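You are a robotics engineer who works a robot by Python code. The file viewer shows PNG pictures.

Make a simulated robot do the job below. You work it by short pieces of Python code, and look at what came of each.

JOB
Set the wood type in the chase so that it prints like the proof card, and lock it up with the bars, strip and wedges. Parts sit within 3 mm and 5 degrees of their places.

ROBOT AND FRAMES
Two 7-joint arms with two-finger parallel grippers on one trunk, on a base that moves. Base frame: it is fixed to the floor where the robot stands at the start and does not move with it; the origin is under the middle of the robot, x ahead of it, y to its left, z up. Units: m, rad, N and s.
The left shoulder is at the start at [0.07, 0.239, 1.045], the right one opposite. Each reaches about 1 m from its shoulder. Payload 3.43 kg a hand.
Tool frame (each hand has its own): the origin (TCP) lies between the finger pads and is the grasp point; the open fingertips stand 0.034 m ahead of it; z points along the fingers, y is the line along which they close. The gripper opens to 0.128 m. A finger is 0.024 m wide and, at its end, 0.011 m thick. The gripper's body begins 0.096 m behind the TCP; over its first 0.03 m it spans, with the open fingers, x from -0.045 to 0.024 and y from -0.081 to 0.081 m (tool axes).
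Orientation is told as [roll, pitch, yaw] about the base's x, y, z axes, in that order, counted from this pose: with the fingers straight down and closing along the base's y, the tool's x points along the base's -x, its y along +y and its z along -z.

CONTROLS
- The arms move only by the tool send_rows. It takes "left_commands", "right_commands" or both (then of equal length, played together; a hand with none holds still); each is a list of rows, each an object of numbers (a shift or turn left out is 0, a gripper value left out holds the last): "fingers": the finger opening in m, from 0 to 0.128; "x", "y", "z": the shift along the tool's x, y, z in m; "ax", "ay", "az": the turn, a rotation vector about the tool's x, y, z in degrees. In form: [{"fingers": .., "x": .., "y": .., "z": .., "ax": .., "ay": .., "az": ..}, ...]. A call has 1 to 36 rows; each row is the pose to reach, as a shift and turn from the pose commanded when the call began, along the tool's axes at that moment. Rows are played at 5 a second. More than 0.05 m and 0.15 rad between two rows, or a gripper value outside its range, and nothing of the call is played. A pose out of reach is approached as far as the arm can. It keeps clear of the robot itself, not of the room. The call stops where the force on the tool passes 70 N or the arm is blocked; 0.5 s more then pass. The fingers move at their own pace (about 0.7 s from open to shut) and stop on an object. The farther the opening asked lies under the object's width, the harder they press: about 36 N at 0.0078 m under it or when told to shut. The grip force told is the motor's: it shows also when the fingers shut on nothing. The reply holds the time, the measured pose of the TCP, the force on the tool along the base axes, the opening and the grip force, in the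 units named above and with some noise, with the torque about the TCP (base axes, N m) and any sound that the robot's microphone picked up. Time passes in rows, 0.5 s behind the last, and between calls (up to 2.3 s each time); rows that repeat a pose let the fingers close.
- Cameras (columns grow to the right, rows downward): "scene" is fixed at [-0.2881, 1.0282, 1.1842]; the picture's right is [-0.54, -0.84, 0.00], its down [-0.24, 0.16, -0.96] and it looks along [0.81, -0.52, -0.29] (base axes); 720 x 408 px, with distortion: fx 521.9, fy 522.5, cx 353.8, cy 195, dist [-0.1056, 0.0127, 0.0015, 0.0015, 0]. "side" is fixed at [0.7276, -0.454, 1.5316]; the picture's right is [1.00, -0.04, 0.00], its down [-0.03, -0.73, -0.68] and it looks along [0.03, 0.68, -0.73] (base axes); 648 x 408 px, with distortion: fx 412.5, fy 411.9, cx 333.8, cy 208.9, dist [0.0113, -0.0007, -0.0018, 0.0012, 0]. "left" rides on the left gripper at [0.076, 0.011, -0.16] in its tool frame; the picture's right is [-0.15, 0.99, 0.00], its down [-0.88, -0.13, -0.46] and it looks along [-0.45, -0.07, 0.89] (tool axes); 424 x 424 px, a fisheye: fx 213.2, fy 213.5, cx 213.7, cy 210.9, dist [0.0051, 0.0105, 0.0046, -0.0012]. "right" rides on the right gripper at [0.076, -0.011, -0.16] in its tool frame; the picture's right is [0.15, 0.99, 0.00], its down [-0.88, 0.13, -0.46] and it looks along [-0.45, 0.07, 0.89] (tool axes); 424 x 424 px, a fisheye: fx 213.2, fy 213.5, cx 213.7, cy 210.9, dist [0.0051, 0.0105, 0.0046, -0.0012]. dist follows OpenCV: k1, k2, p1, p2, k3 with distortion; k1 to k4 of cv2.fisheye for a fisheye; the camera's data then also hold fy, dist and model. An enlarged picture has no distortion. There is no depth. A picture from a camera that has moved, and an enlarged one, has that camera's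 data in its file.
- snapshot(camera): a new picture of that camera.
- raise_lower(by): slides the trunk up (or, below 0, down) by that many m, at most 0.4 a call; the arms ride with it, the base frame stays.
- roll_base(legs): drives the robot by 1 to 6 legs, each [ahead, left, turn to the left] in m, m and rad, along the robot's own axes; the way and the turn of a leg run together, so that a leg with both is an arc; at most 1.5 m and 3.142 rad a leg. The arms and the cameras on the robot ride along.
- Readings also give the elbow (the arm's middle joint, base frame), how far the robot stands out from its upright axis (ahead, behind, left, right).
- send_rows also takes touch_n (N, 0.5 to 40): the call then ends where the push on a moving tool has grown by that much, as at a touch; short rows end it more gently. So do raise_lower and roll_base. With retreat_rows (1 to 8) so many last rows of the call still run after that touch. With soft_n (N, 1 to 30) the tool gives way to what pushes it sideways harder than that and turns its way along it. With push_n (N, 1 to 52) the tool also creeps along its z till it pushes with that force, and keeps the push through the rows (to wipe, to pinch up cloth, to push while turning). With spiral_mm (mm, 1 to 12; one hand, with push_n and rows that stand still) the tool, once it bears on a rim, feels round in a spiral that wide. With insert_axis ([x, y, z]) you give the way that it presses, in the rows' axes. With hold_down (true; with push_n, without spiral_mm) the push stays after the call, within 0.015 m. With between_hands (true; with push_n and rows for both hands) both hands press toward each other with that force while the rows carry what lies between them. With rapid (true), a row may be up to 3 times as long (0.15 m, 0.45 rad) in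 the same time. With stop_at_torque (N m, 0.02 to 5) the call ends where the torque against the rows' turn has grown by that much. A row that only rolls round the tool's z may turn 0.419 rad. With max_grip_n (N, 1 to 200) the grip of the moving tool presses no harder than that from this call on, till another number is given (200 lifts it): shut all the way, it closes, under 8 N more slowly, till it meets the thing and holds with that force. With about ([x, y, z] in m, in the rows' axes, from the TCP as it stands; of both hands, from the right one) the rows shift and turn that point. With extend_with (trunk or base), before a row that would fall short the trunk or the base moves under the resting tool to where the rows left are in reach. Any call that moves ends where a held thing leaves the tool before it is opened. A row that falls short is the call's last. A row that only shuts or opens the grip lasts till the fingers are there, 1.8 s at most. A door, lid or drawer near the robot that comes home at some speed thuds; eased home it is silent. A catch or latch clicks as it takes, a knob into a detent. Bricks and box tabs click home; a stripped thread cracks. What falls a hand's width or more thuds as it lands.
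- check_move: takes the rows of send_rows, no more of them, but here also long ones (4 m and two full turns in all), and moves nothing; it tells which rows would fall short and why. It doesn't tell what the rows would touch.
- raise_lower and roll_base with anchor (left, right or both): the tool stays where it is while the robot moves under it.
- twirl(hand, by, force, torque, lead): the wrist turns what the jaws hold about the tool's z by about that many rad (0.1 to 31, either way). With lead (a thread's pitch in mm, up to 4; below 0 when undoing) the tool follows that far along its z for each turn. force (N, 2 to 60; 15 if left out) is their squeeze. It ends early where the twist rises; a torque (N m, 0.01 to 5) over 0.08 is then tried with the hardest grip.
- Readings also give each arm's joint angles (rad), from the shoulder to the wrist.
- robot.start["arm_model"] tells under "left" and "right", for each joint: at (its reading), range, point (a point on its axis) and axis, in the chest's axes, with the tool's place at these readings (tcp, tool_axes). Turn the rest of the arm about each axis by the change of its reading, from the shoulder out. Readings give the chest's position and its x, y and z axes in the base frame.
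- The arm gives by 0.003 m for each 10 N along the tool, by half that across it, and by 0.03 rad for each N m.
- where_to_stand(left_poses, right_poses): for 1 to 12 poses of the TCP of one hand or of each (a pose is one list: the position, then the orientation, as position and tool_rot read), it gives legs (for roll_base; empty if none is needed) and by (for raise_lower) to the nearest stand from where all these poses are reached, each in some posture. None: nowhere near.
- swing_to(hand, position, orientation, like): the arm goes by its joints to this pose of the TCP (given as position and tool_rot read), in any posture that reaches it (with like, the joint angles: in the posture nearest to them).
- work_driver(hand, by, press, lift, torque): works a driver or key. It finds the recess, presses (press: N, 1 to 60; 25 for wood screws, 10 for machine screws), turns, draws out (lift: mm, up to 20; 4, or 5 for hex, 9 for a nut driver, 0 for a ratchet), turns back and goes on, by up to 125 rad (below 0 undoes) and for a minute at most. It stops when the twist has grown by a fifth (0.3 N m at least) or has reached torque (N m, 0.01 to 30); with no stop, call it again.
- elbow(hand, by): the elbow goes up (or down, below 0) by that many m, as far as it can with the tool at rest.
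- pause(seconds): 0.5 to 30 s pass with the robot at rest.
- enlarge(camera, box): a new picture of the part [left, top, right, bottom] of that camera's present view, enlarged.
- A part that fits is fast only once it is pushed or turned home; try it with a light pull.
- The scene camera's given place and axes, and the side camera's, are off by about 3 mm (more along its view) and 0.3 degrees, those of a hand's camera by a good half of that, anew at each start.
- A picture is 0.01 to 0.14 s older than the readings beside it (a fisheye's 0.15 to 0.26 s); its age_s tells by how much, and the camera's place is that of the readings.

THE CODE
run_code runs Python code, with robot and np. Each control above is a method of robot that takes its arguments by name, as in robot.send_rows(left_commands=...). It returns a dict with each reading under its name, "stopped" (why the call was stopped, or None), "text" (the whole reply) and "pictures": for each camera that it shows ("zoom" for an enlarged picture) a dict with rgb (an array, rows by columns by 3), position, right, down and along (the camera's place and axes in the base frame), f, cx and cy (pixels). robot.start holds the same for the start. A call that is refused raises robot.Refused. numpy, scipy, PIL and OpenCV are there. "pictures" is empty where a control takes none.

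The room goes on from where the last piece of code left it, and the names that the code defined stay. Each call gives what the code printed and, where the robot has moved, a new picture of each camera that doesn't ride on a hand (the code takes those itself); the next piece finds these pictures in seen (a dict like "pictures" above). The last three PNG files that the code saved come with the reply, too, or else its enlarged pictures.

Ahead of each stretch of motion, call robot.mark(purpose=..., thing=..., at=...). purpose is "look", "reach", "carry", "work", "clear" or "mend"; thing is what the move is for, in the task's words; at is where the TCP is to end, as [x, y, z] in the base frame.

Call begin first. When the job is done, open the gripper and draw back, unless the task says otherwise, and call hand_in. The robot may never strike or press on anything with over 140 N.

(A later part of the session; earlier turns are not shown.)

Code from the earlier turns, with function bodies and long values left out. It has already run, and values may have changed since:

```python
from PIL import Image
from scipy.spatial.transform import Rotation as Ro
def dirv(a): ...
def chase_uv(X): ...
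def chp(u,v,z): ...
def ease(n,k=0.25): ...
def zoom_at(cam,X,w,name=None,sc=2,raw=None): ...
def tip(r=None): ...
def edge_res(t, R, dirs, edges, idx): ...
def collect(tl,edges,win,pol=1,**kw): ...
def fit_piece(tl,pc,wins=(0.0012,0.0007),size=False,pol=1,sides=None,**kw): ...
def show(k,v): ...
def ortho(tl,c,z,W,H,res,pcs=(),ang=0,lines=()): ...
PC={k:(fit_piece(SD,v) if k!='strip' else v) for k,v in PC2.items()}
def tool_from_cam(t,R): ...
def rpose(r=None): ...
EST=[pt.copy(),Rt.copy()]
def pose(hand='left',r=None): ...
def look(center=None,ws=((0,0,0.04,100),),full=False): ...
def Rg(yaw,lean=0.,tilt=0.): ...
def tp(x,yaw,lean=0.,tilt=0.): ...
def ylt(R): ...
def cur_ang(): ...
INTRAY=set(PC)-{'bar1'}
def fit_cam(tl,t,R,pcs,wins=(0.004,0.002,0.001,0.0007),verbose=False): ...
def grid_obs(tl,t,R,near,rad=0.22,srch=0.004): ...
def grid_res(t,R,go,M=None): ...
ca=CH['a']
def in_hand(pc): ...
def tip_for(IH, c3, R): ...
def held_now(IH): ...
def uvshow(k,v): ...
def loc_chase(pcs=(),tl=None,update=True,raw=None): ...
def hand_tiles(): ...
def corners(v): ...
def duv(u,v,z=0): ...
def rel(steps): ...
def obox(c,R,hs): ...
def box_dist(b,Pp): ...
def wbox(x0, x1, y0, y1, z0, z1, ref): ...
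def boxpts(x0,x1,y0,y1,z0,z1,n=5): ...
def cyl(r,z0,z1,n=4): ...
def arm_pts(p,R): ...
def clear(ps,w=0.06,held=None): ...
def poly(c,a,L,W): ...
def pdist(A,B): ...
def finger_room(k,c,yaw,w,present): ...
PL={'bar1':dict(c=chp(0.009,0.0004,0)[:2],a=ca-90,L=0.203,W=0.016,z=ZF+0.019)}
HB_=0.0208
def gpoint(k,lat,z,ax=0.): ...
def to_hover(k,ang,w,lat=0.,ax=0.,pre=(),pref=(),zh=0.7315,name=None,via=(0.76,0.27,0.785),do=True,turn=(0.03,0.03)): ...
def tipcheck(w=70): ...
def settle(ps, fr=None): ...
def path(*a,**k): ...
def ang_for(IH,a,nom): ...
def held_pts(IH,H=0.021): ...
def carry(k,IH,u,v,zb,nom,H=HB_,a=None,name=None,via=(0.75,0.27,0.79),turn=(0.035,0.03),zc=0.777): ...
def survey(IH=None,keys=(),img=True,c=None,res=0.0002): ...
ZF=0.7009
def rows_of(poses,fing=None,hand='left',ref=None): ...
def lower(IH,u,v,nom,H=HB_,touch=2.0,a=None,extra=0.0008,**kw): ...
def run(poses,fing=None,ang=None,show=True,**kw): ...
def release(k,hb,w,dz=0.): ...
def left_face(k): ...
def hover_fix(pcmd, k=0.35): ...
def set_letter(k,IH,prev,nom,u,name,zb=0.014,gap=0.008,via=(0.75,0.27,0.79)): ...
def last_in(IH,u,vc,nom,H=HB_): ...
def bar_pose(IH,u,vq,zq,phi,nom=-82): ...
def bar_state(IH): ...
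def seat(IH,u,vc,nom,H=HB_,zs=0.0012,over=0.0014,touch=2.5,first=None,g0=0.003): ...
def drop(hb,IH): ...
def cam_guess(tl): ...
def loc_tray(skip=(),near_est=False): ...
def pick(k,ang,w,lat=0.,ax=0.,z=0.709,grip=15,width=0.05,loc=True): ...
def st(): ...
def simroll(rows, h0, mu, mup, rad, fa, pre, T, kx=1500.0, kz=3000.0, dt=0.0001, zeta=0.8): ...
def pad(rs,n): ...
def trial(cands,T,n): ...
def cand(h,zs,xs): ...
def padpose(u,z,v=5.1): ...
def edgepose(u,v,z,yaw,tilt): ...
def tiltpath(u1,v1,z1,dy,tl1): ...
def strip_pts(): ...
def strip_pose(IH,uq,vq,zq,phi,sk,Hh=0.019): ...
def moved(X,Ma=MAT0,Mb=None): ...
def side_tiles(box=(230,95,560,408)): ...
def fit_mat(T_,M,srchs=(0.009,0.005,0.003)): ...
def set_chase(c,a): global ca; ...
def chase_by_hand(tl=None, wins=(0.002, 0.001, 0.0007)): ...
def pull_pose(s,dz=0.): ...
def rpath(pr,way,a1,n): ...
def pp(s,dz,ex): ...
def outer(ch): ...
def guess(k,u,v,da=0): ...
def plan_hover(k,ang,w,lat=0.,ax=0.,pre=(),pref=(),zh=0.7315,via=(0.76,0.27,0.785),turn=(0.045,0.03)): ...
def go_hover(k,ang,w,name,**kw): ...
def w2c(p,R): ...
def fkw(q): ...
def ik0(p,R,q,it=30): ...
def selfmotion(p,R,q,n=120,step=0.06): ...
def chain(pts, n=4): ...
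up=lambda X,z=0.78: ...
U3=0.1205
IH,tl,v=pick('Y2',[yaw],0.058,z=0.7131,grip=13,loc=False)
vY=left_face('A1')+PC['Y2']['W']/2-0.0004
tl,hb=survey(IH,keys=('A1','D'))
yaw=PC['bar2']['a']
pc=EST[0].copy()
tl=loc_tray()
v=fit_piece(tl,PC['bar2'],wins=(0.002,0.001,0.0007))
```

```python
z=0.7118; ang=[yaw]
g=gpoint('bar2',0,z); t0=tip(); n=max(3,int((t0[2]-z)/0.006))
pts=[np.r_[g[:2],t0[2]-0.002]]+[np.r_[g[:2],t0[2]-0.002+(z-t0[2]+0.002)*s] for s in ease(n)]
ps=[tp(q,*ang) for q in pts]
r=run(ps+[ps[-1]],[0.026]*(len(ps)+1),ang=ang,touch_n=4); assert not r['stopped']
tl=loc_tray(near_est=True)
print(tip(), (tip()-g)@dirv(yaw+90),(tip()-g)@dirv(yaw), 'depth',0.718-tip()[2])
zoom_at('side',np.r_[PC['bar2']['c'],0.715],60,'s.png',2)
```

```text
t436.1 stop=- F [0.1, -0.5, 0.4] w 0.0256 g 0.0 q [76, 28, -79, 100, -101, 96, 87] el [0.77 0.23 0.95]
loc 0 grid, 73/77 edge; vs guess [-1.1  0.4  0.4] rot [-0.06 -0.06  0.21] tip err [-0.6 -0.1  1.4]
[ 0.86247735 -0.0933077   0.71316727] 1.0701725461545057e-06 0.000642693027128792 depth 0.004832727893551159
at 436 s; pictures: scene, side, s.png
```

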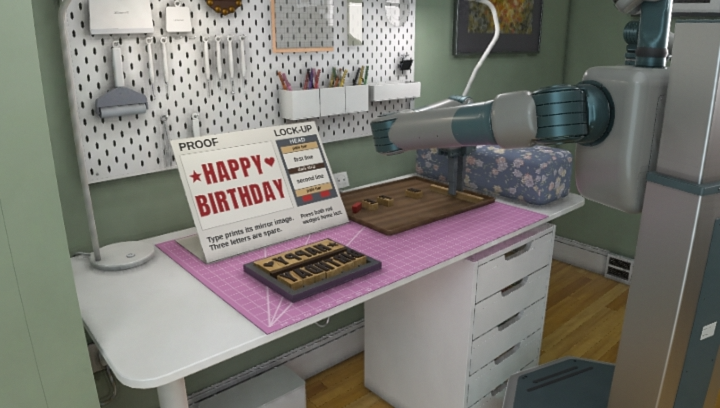

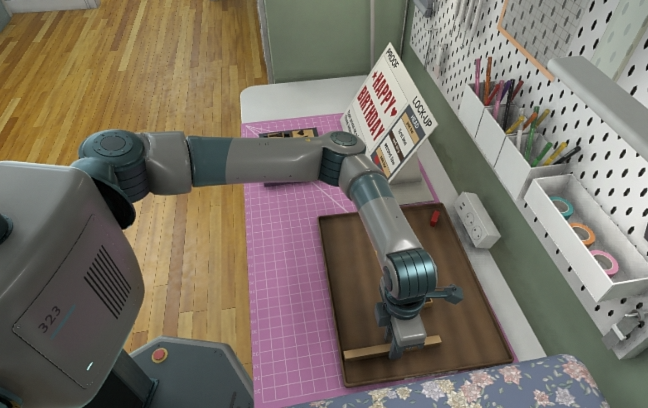

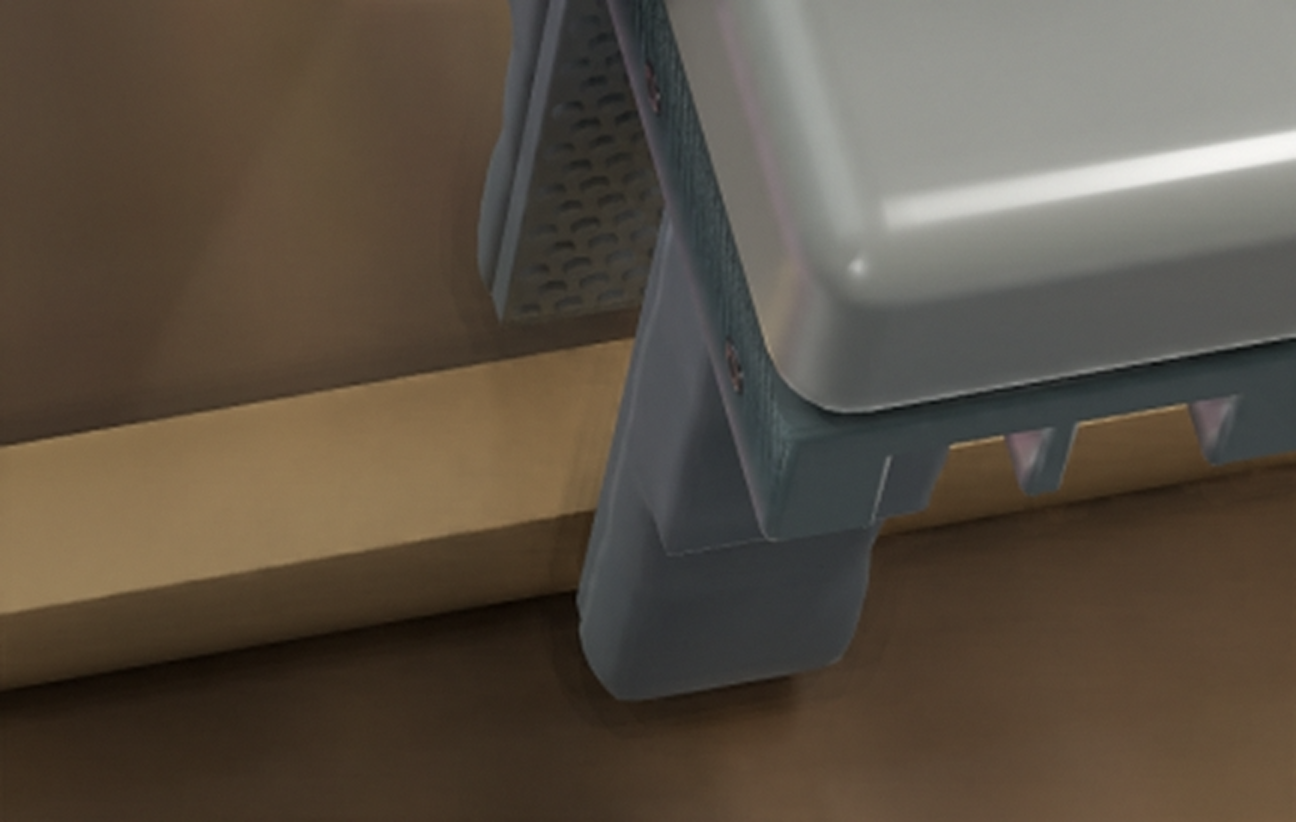

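```python
p,R=pose(); q=(p+[0,0,-0.001]-dirv(yaw)*0.0005,R)
r=run([q,q],[None,0.0],max_grip_n=16)
print(r['left_grip_width'])
if r['left_finger_force']<8: r=run([q],0.0,max_grip_n=16)
tl=loc_tray(near_est=True,skip=('bar2',))
v=fit_piece(tl,PC['bar2'],wins=(0.0015,0.0007)); print(v['c']-PC['bar2']['c'],v['a']-PC['bar2']['a'],v['n'])
IH=in_hand(v); print(IH['o']*1000, np.degrees(Ro.from_matrix(IH['R']).as_euler('xyz')))
zoom_at('side',np.r_[PC['bar2']['c'],0.715],110,'s.png',2)
```

```text
t437.4 stop=- F [0.5, -0.3, 0.6] w 0.0155 g 13.5 q [76, 28, -79, 100, -101, 96, 87] el [0.77 0.23 0.95]
0.0155
loc 0 grid, 23/25 edge; vs guess [-0.1  0.1 -0.4] rot [-0.08 -0.02  0.17] tip err [-0.4 -0.2 -0.2]
[1.23308664e-04 4.63304940e-06] -0.07060545996873202 [0, 3, 18, 34]
[ 0.6826272  -0.09965102 -6.0822807 ] [ 1.79823143e+02 -1.30408612e-01 -1.79885316e+02]
at 437 s; pictures: scene, side, s.png
```

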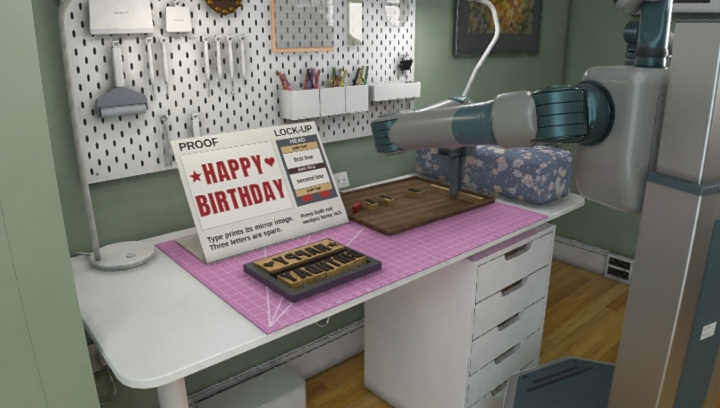

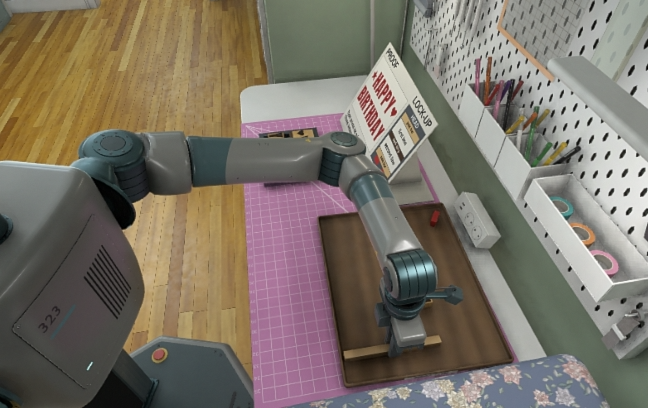

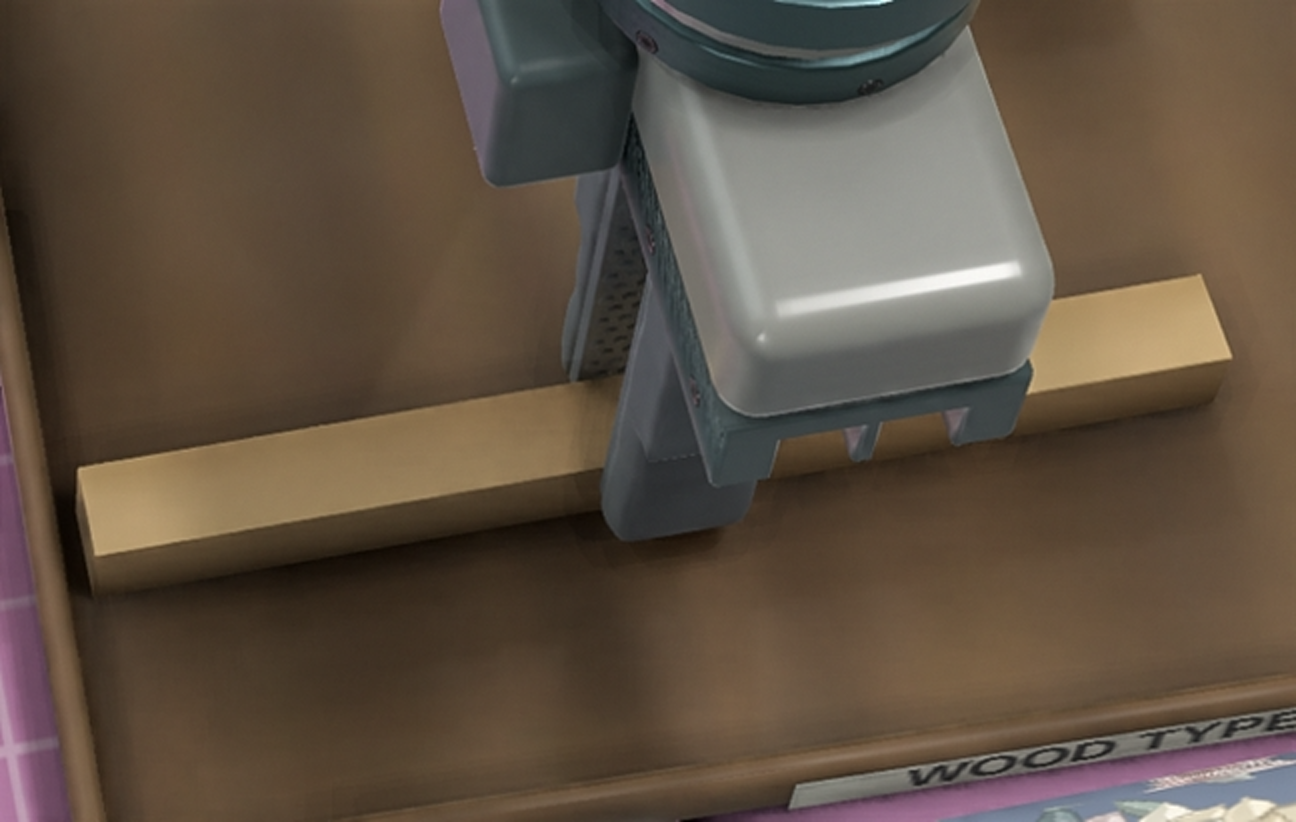

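```python
INTRAY.discard('bar2')
carry('bar2',IH,0.1615,-0.001,0.0225,[-82],H=0.019,a=ca-90,name='pale bar (foot)',via=(0.72,0.2,0.795))
pc=EST[0].copy(); tl,hb=survey(IH,keys=('Y2','A1','D')); _=bar_state(IH); hover_fix(pc)
zoom_at('scene',chp(0.13,0,0.72),150,'s.png',2)
zoom_at('side',chp(0.13,0,0.72),100,'s2.png',2)
```

```text
bar2 22 rows, clearance ({'cover': (0.057, 0)}, np.float64(0.551))
t442.9 stop=- F [0.4, -0.1, -0.5] w 0.0155 g 13.1 q [74, 123, -89, 119, -88, 74, 104] el [0.23 0.53 1.09]
loc 33 pts med 0.13 camoff [ 0.4 -0.6 -1.6] rot [ 0.13 -0.12 -0.04] tip err(u,v,z) [-1.1 -0.7 -3.5] ang err [-0.14 -0.44 -0.04] walls(head,foot,left,right) [None, (0.14, 4), (0.35, 13), (0.21, 6)]
  Y2: u 119.2 v 86.4 ztop 20.8 ang -0.0 [5, 5, 9, 9] 0.06
  A1: u 120.1 v 57.4 ztop 20.8 ang -0.0 [5, 5, 3, 9] 0.11
  D: u 120.9 v 28.8 ztop 20.8 ang 0.0 [5, 5, 9, 0] 0.05
  held pred: u 160.4 v -1.7 ztop 37.9 ang -90.0 None 0
  held seen: u 160.4 v -1.7 ztop 37.9 ang -90.1 [0, 3, 6, 34] 0.08
 bar bottom left (u,v,z) [160.2  99.8  18.6] right [ 160.3 -103.2   19.3]
at 443 s; pictures: scene, side, o.png, s.png, s2.png
```

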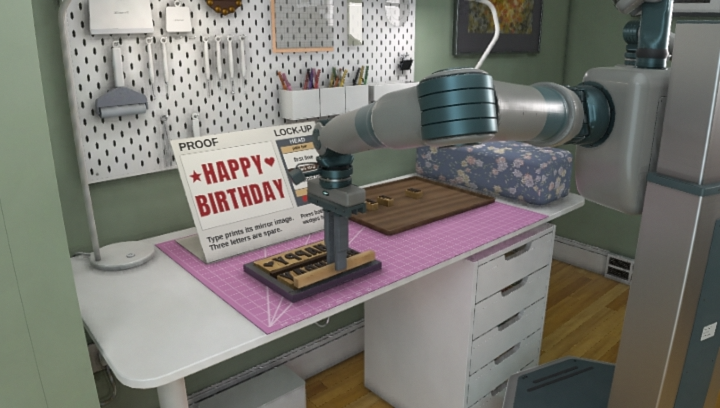

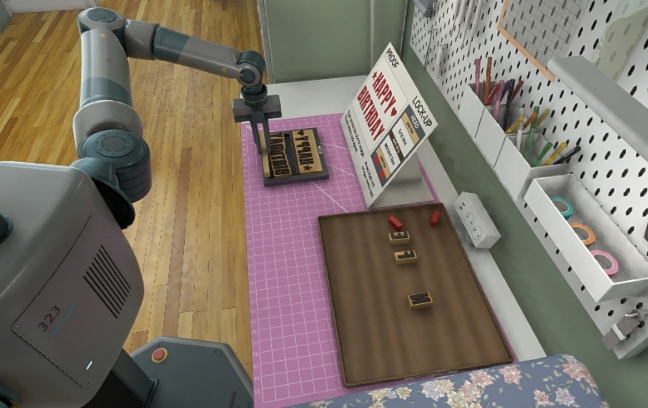

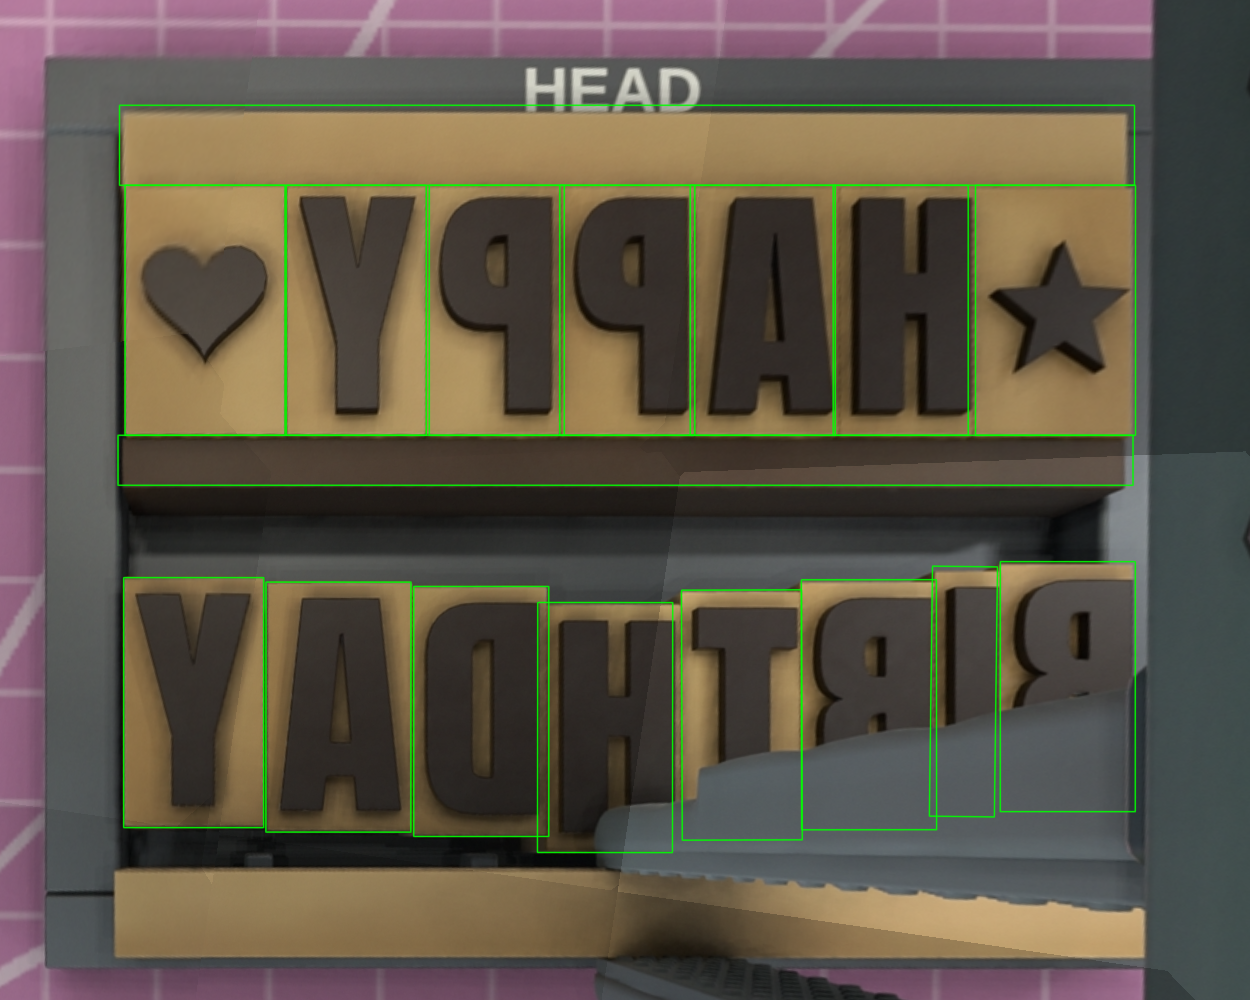

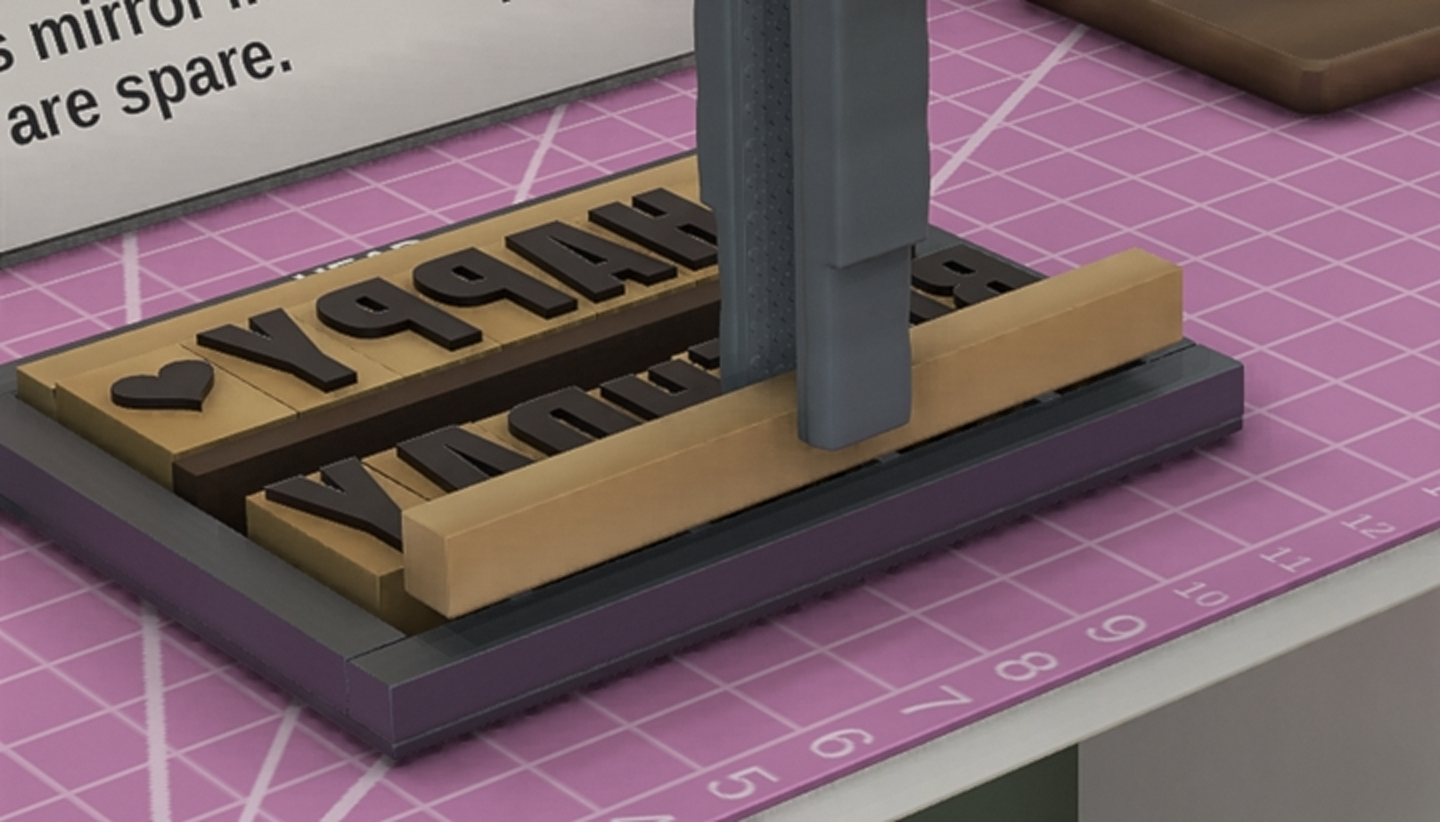

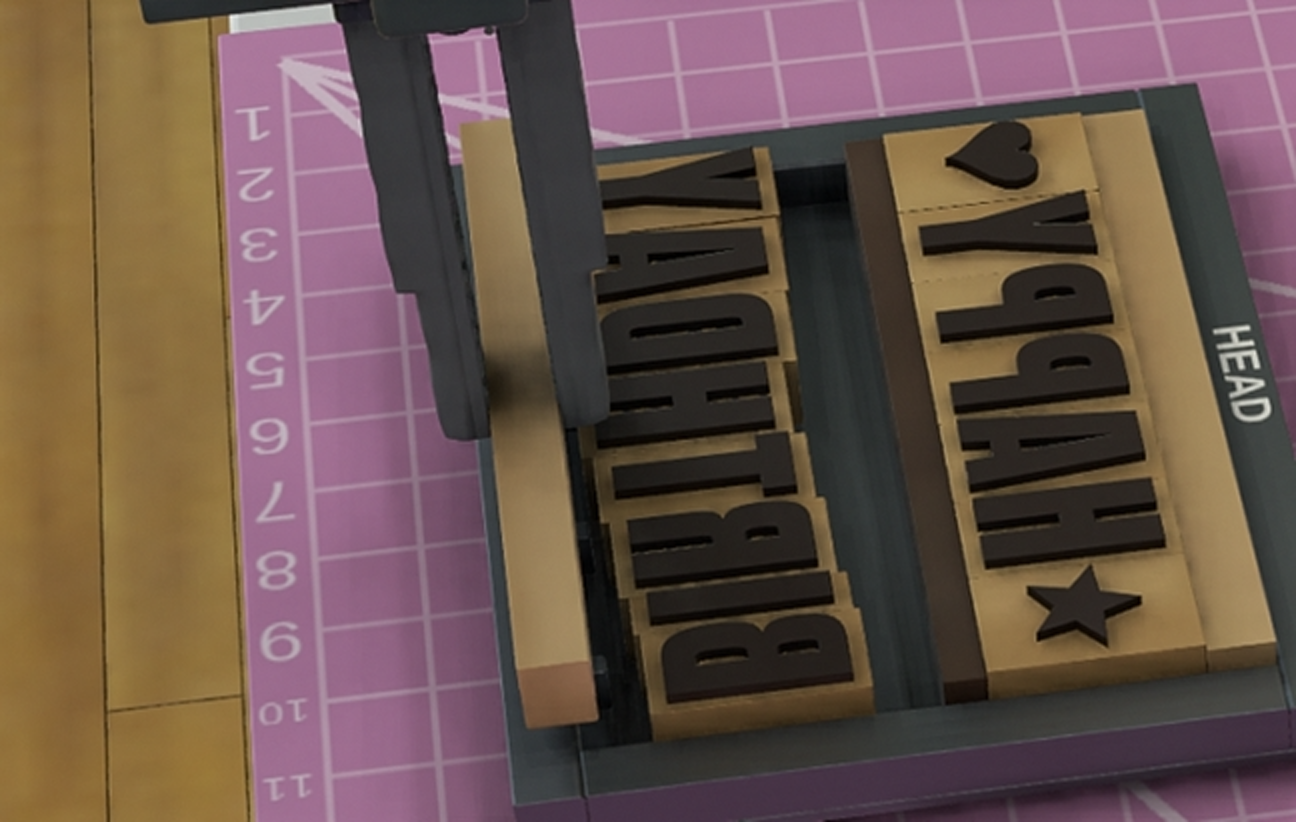

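```python
seq=[(160.0,17.5),(158.8,15.3),(156,14.9),(152.5,14.9),(148.5,14.9),(144.5,14.9),(141,14.9),(138,14.9),(135.8,14.9),(134.4,14.9),(133.5,14.9),(133.1,14.9)]
ps=[strip_pose(IH,u,99.8,z,0,0) for u,z in seq]
robot.mark(purpose='work',thing='pale bar (foot): push line two up to the strip',at=ps[-1][0].tolist())
r=run(ps+[ps[-1]],touch_n=5)
for k in('B','I','R','T','H1','D','A1','Y2'):
    guess(k,100.9,chase_uv(PL[k]['c'])[1]*1000-(1.9 if k=='H1' else 0))
tl,hb=survey(IH,keys=('Y2','A1','D','H1','T','strip','heart')); _=bar_state(IH)
zoom_at('scene',chp(0.13,0,0.72),150,'s.png',2)
zoom_at('side',chp(0.13,0,0.72),100,'s2.png',2)
```

```text
t445.7 stop=- F [-0.5, 0.4, -1.0] w 0.0155 g 13.6 q [74, 119, -89, 116, -89, 75, 105] el [0.26 0.54 1.08]
loc 47 pts med 0.13 camoff [ 1.9 -0.9 -0.5] rot [ 0.08 -0.03  0.11] tip err(u,v,z) [ 0.2  0.8 -0.7] ang err [0.02 0.16 0.01] walls(head,foot,left,right) [None, (0.58, 16), (0.23, 13), (-0.05, 7)]
  Y2: u 100.7 v 86.4 ztop 20.8 ang 0.1 [5, 0, 9, 9] 0.06
  A1: u 100.7 v 57.9 ztop 20.8 ang 0.2 [5, 0, 0, 9] 0.03
  D: u 100.6 v 29.4 ztop 20.8 ang 0.2 [5, 0, 8, 0] 0.05
  H1: u 100.6 v 2.3 ztop 20.8 ang 0.2 [5, 1, 9, 0] 0.01
  T: u 100.6 v -21.5 ztop 20.8 ang 0.1 [4, 0, 7, 0] 0.01
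  strip: u 71.1 v -0.7 ztop 19.0 ang -89.9 [0, 1, 37, 14] 0.11
  heart: u 40.5 v 84.2 ztop 20.8 ang 0.1 [0, 6, 9, 9] 0.07
  held pred: u 133.3 v -0.9 ztop 33.2 ang -90.0 None 0
  held seen: u 133.3 v -0.9 ztop 33.2 ang -90.0 [0, 3, 20, 34] 0.04
 bar bottom left (u,v,z) [133.4 100.6  14.3] right [ 133.3 -102.4   14.1]
at 446 s; pictures: scene, side, o.png, s.png, s2.png
```

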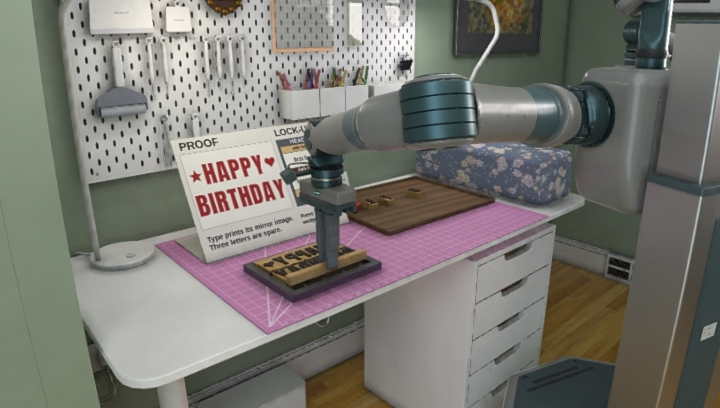

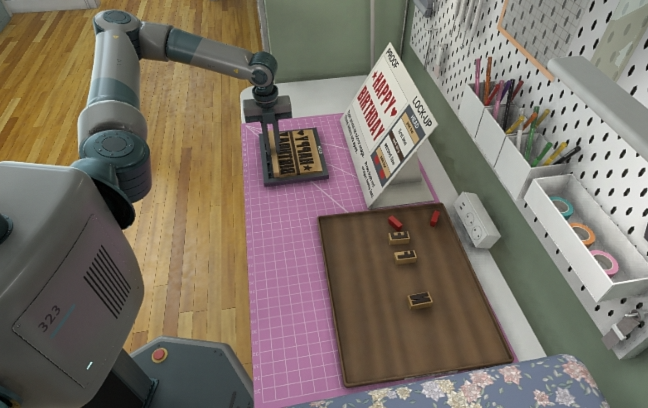

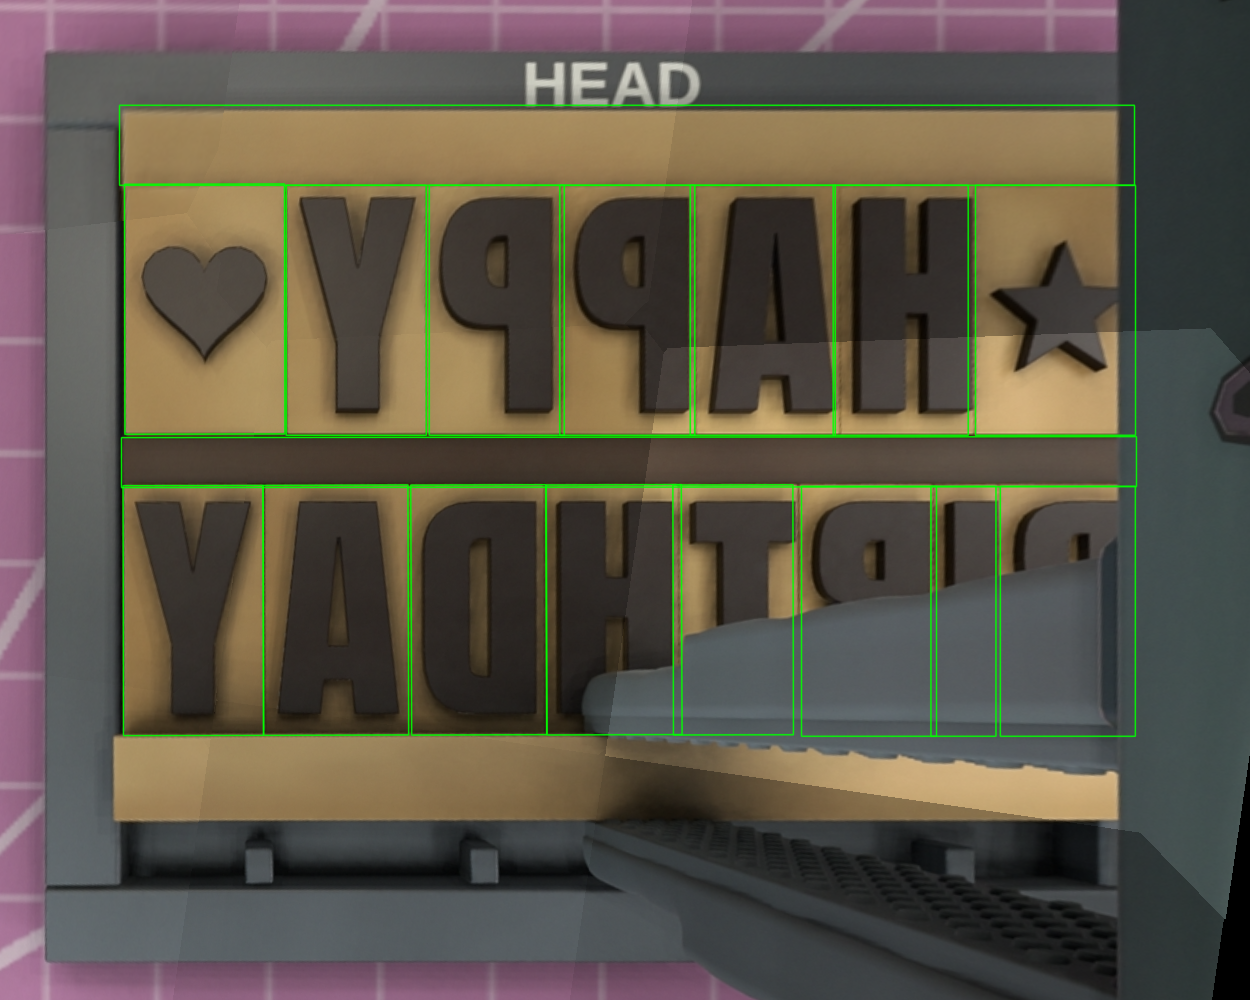

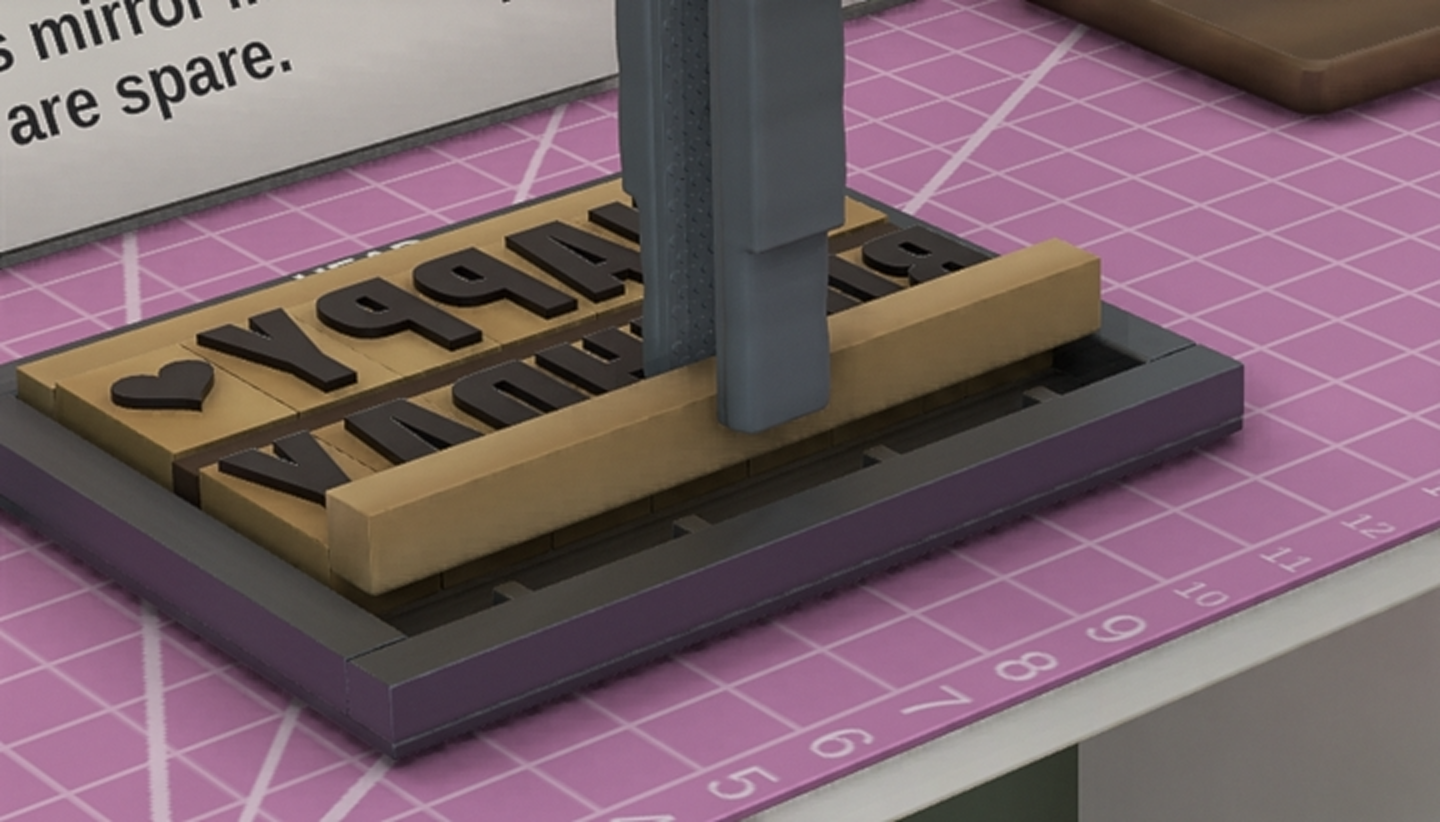

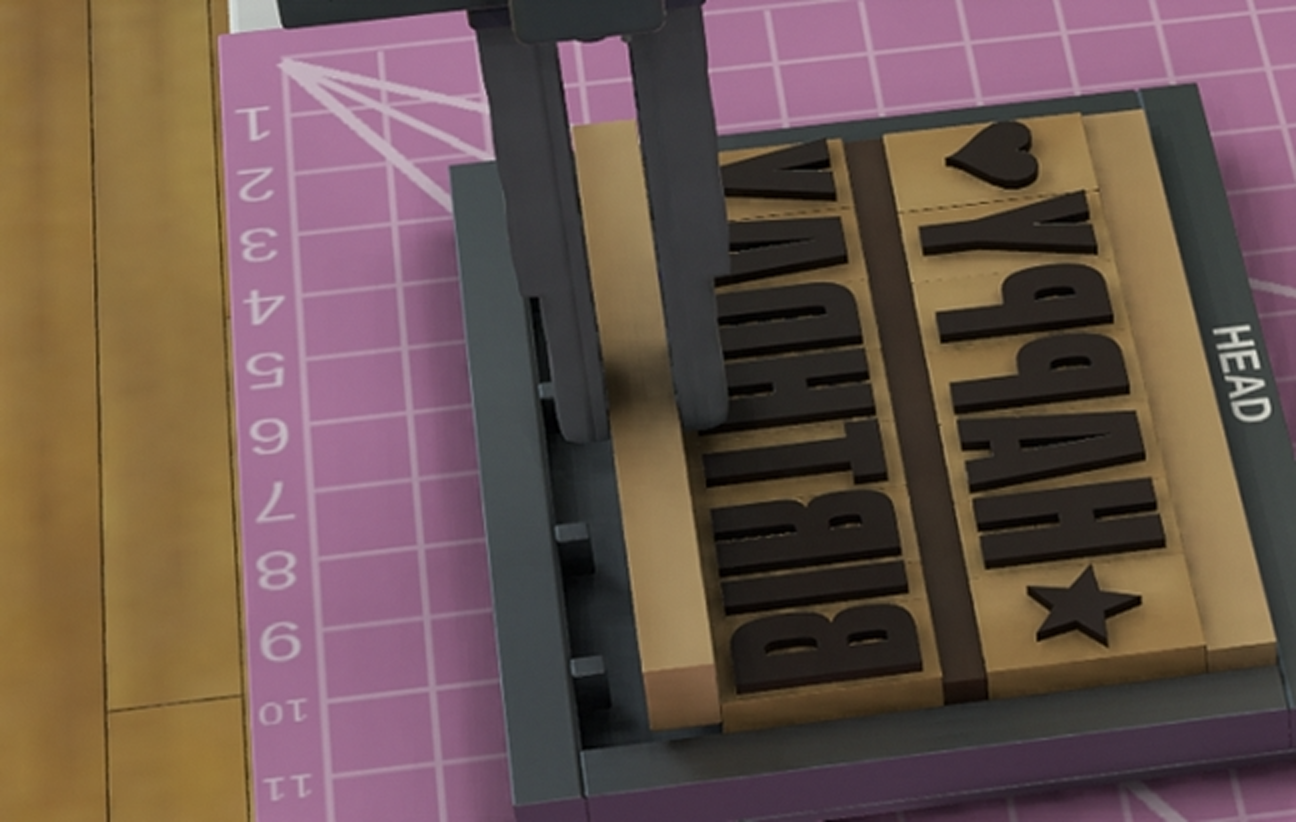

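```python
seq=[(133.8,100.3,13.4,0.4),(133.9,100.2,11.8,0.9),(133.9,100.4,10.5,1.3),(133.9,101.2,10.4,1.3),(133.9,101.9,10.4,1.3),(133.9,102.2,10.4,1.3),(133.9,102.2,10.5,0.9),(133.9,102.2,10.7,0.45),(133.9,102.0,10.9,0.0)]
ps=[strip_pose(IH,u,v_,z,ph,0) for u,v_,z,ph in seq]
robot.mark(purpose='carry',thing='pale bar (foot)',at=ps[-1][0].tolist())
r=run(ps+[ps[-1]],touch_n=3.5)
tl,hb=survey(IH,keys=()); _=bar_state(IH); print('tips',(tip()[2]-ZF)*1000)
zoom_at('scene',chp(0.134,0,0.715),130,'s.png',2)
zoom_at('side',chp(0.134,-0.09,0.715),40,'s2.png',2)
```

```text
t447.9 stop=- F [-0.4, 0.6, 2.6] w 0.0155 g 12.4 q [74, 119, -89, 116, -89, 74, 105] el [0.26 0.54 1.08]
loc 43 pts med 0.14 camoff [ 0.9 -1.5 -1.5] rot [ 0.03 -0.11  0.06] tip err(u,v,z) [-0.7 -0.5 -0. ] ang err [-0.18 -0.11 -0.04] walls(head,foot,left,right) [None, (0.57, 16), (0.26, 13), (0.27, 13)]
  held pred: u 133.2 v 0.0 ztop 29.9 ang -90.0 None 0
  held seen: u 133.3 v 0.0 ztop 29.9 ang -90.1 [0, 3, 19, 34] 0.05
 bar bottom left (u,v,z) [133.1 101.5  10.5] right [ 133.3 -101.5   11.2]
tips 23.797243837552884
at 448 s; pictures: scene, side, o.png, s.png, s2.png
```

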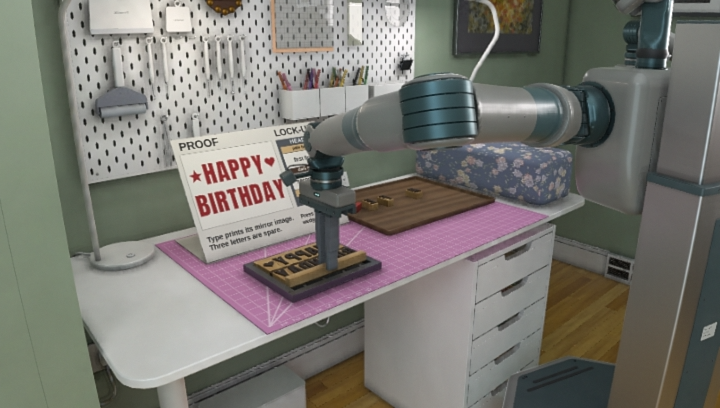

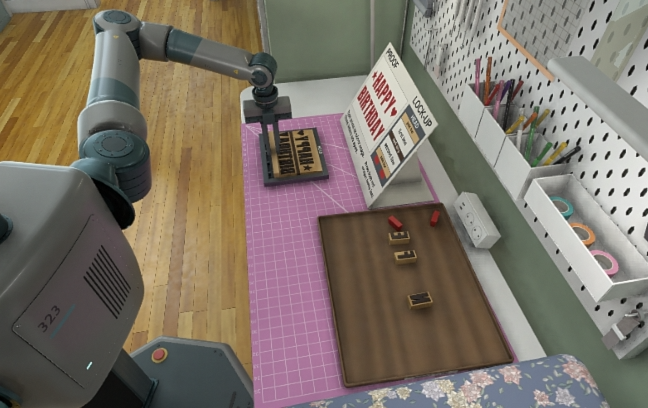

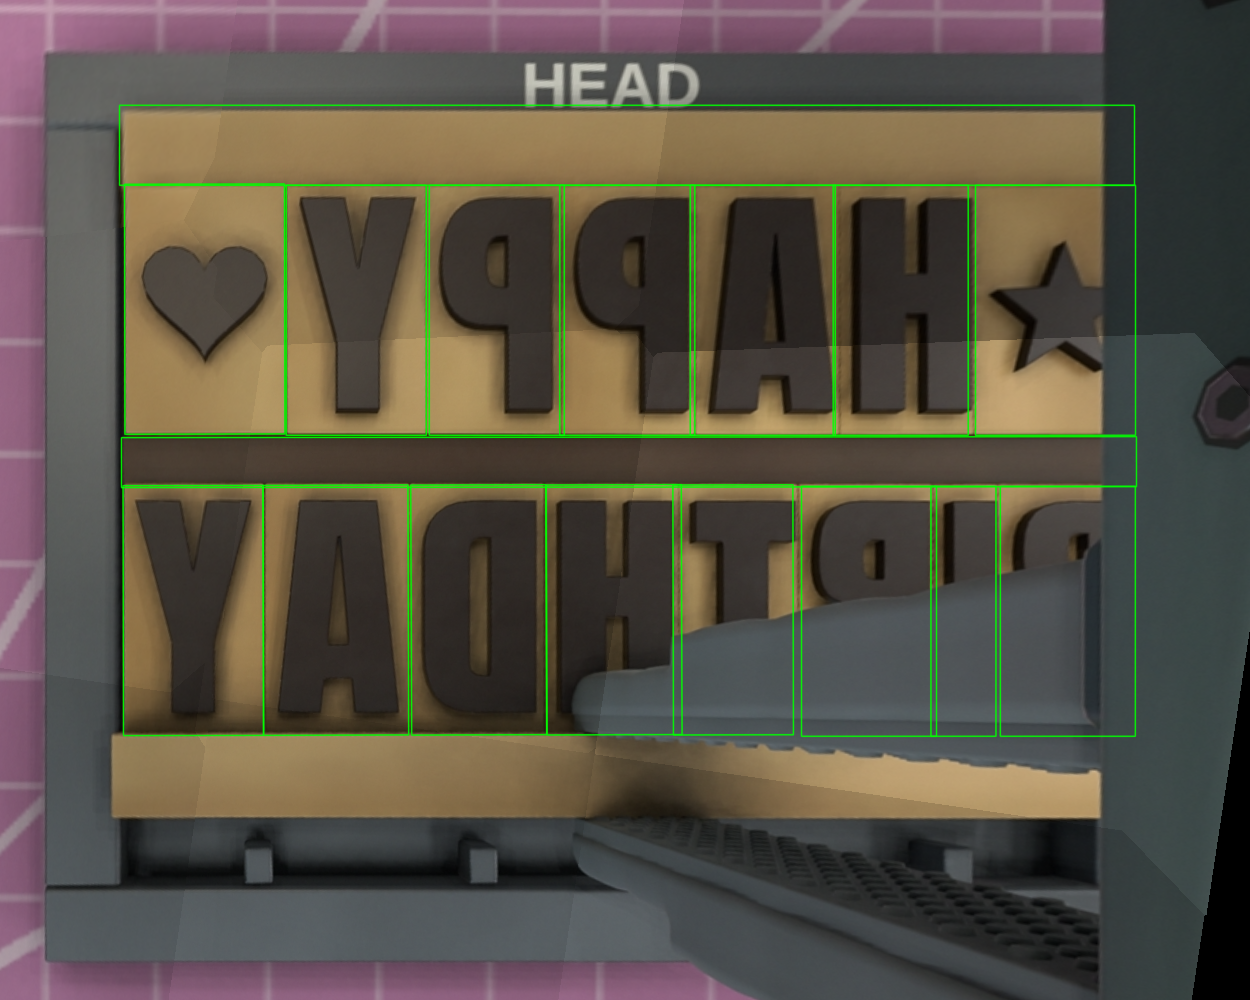

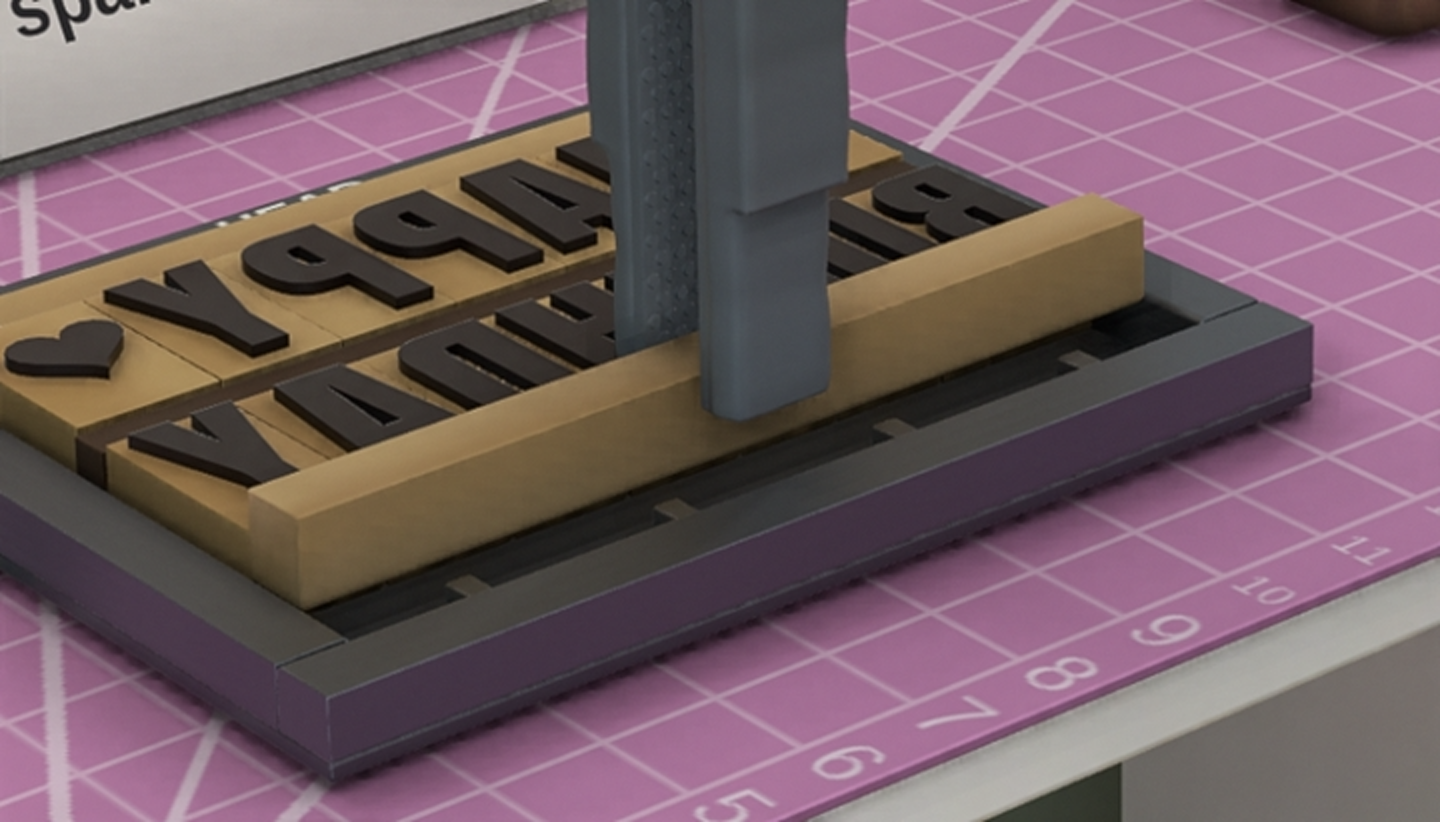

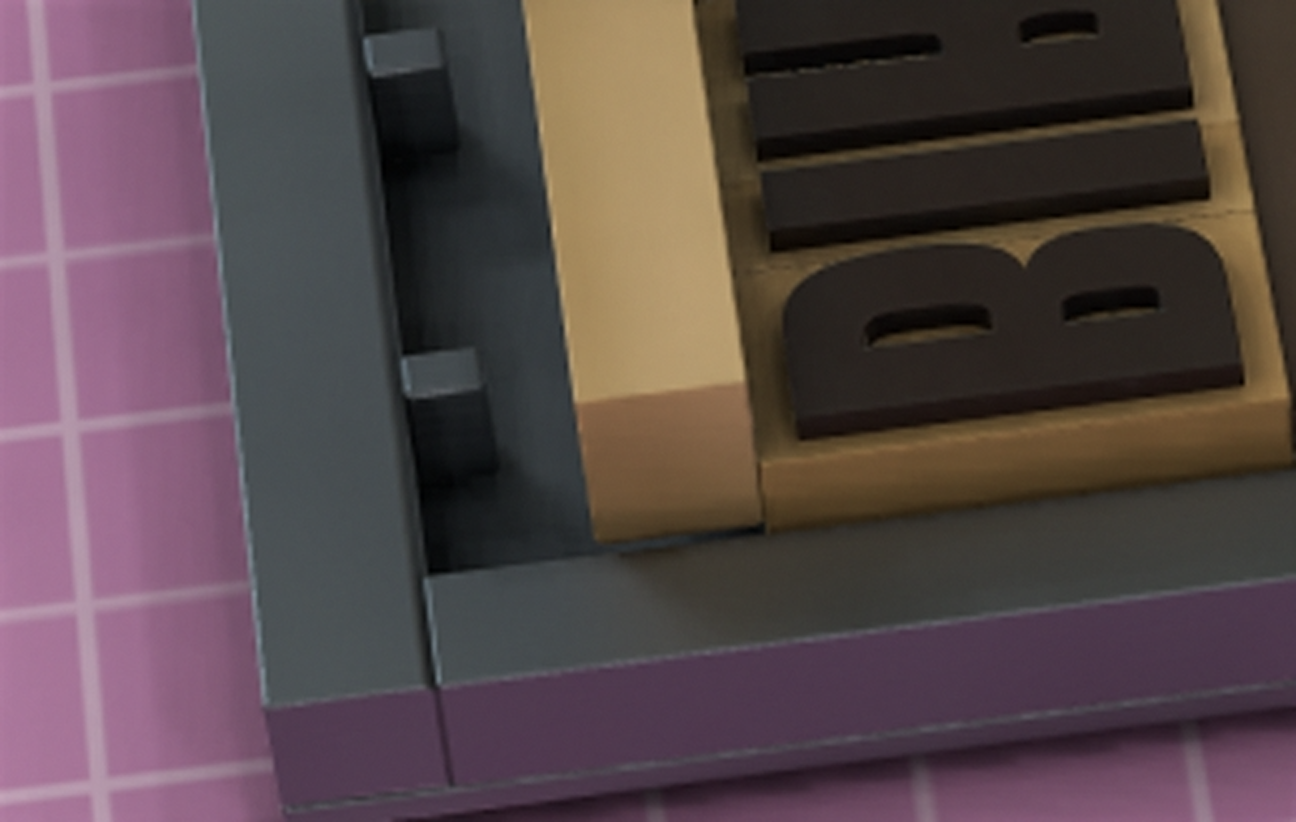

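```python
print(r['text'])
zoom_at('scene',chp(0.134,0.1,0.715),40,'s.png',2)
zoom_at('scene',chp(0.134,-0.1,0.715),40,'s2.png',2)
Image.fromarray(ortho(tl,chp(0.134,0.095,0)[:2],ZF+0.0126,900,900,0.00005,[],ang=ca)).point(lambda x:min(255,int(255*(x/190)**0.8))).save('o.png')
```

```text
t: 447.9
left_position: [0.5854, 0.5335, 0.7566]
left_tool_rot: [0.006, -0.005, -1.426]
left_wrist_force: [-0.4, 0.6, 2.6]
left_torque: [0.05, 0.0, -0.01]
left_grip_width: 0.0155
left_finger_force: 12.4
left_joint angles: [1.288, 2.072, -1.557, 2.021, -1.548, 1.295, 1.827]
left_elbow: [0.2573, 0.5367, 1.0817]
right_position: [0.533, -0.47, 0.9732]
right_tool_rot: [0.001, -0.003, -0.173]
right_wrist_force: [0.2, 0.1, -0.4]
right_torque: [0.02, 0.0, 0.05]
right_grip_width: 0.1283
right_finger_force: 0.0
right_joint angles: [1.826, 1.176, -1.18, 2.452, -1.011, 1.869, -1.754]
right_elbow: [0.3969, -0.7574, 1.0955]
left joints allow a turn about the tool's z of: [4.712, -1.047]
trunk travel left (down, up): [-0.512, 0.428]
robot x, y, heading: [0.2493, -0.1037, -0.169]
stands out: [0.387, 0.299, 0.779, 0.695]
chest position: [0.2505, -0.1005, 1.0312]
chest axes: [[0.986, -0.1667, -0.0013], [0.1667, 0.986, -0.0006], [0.0013, 0.0004, 1.0]]
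at 448 s; pictures: s.png, s2.png, o.png
```

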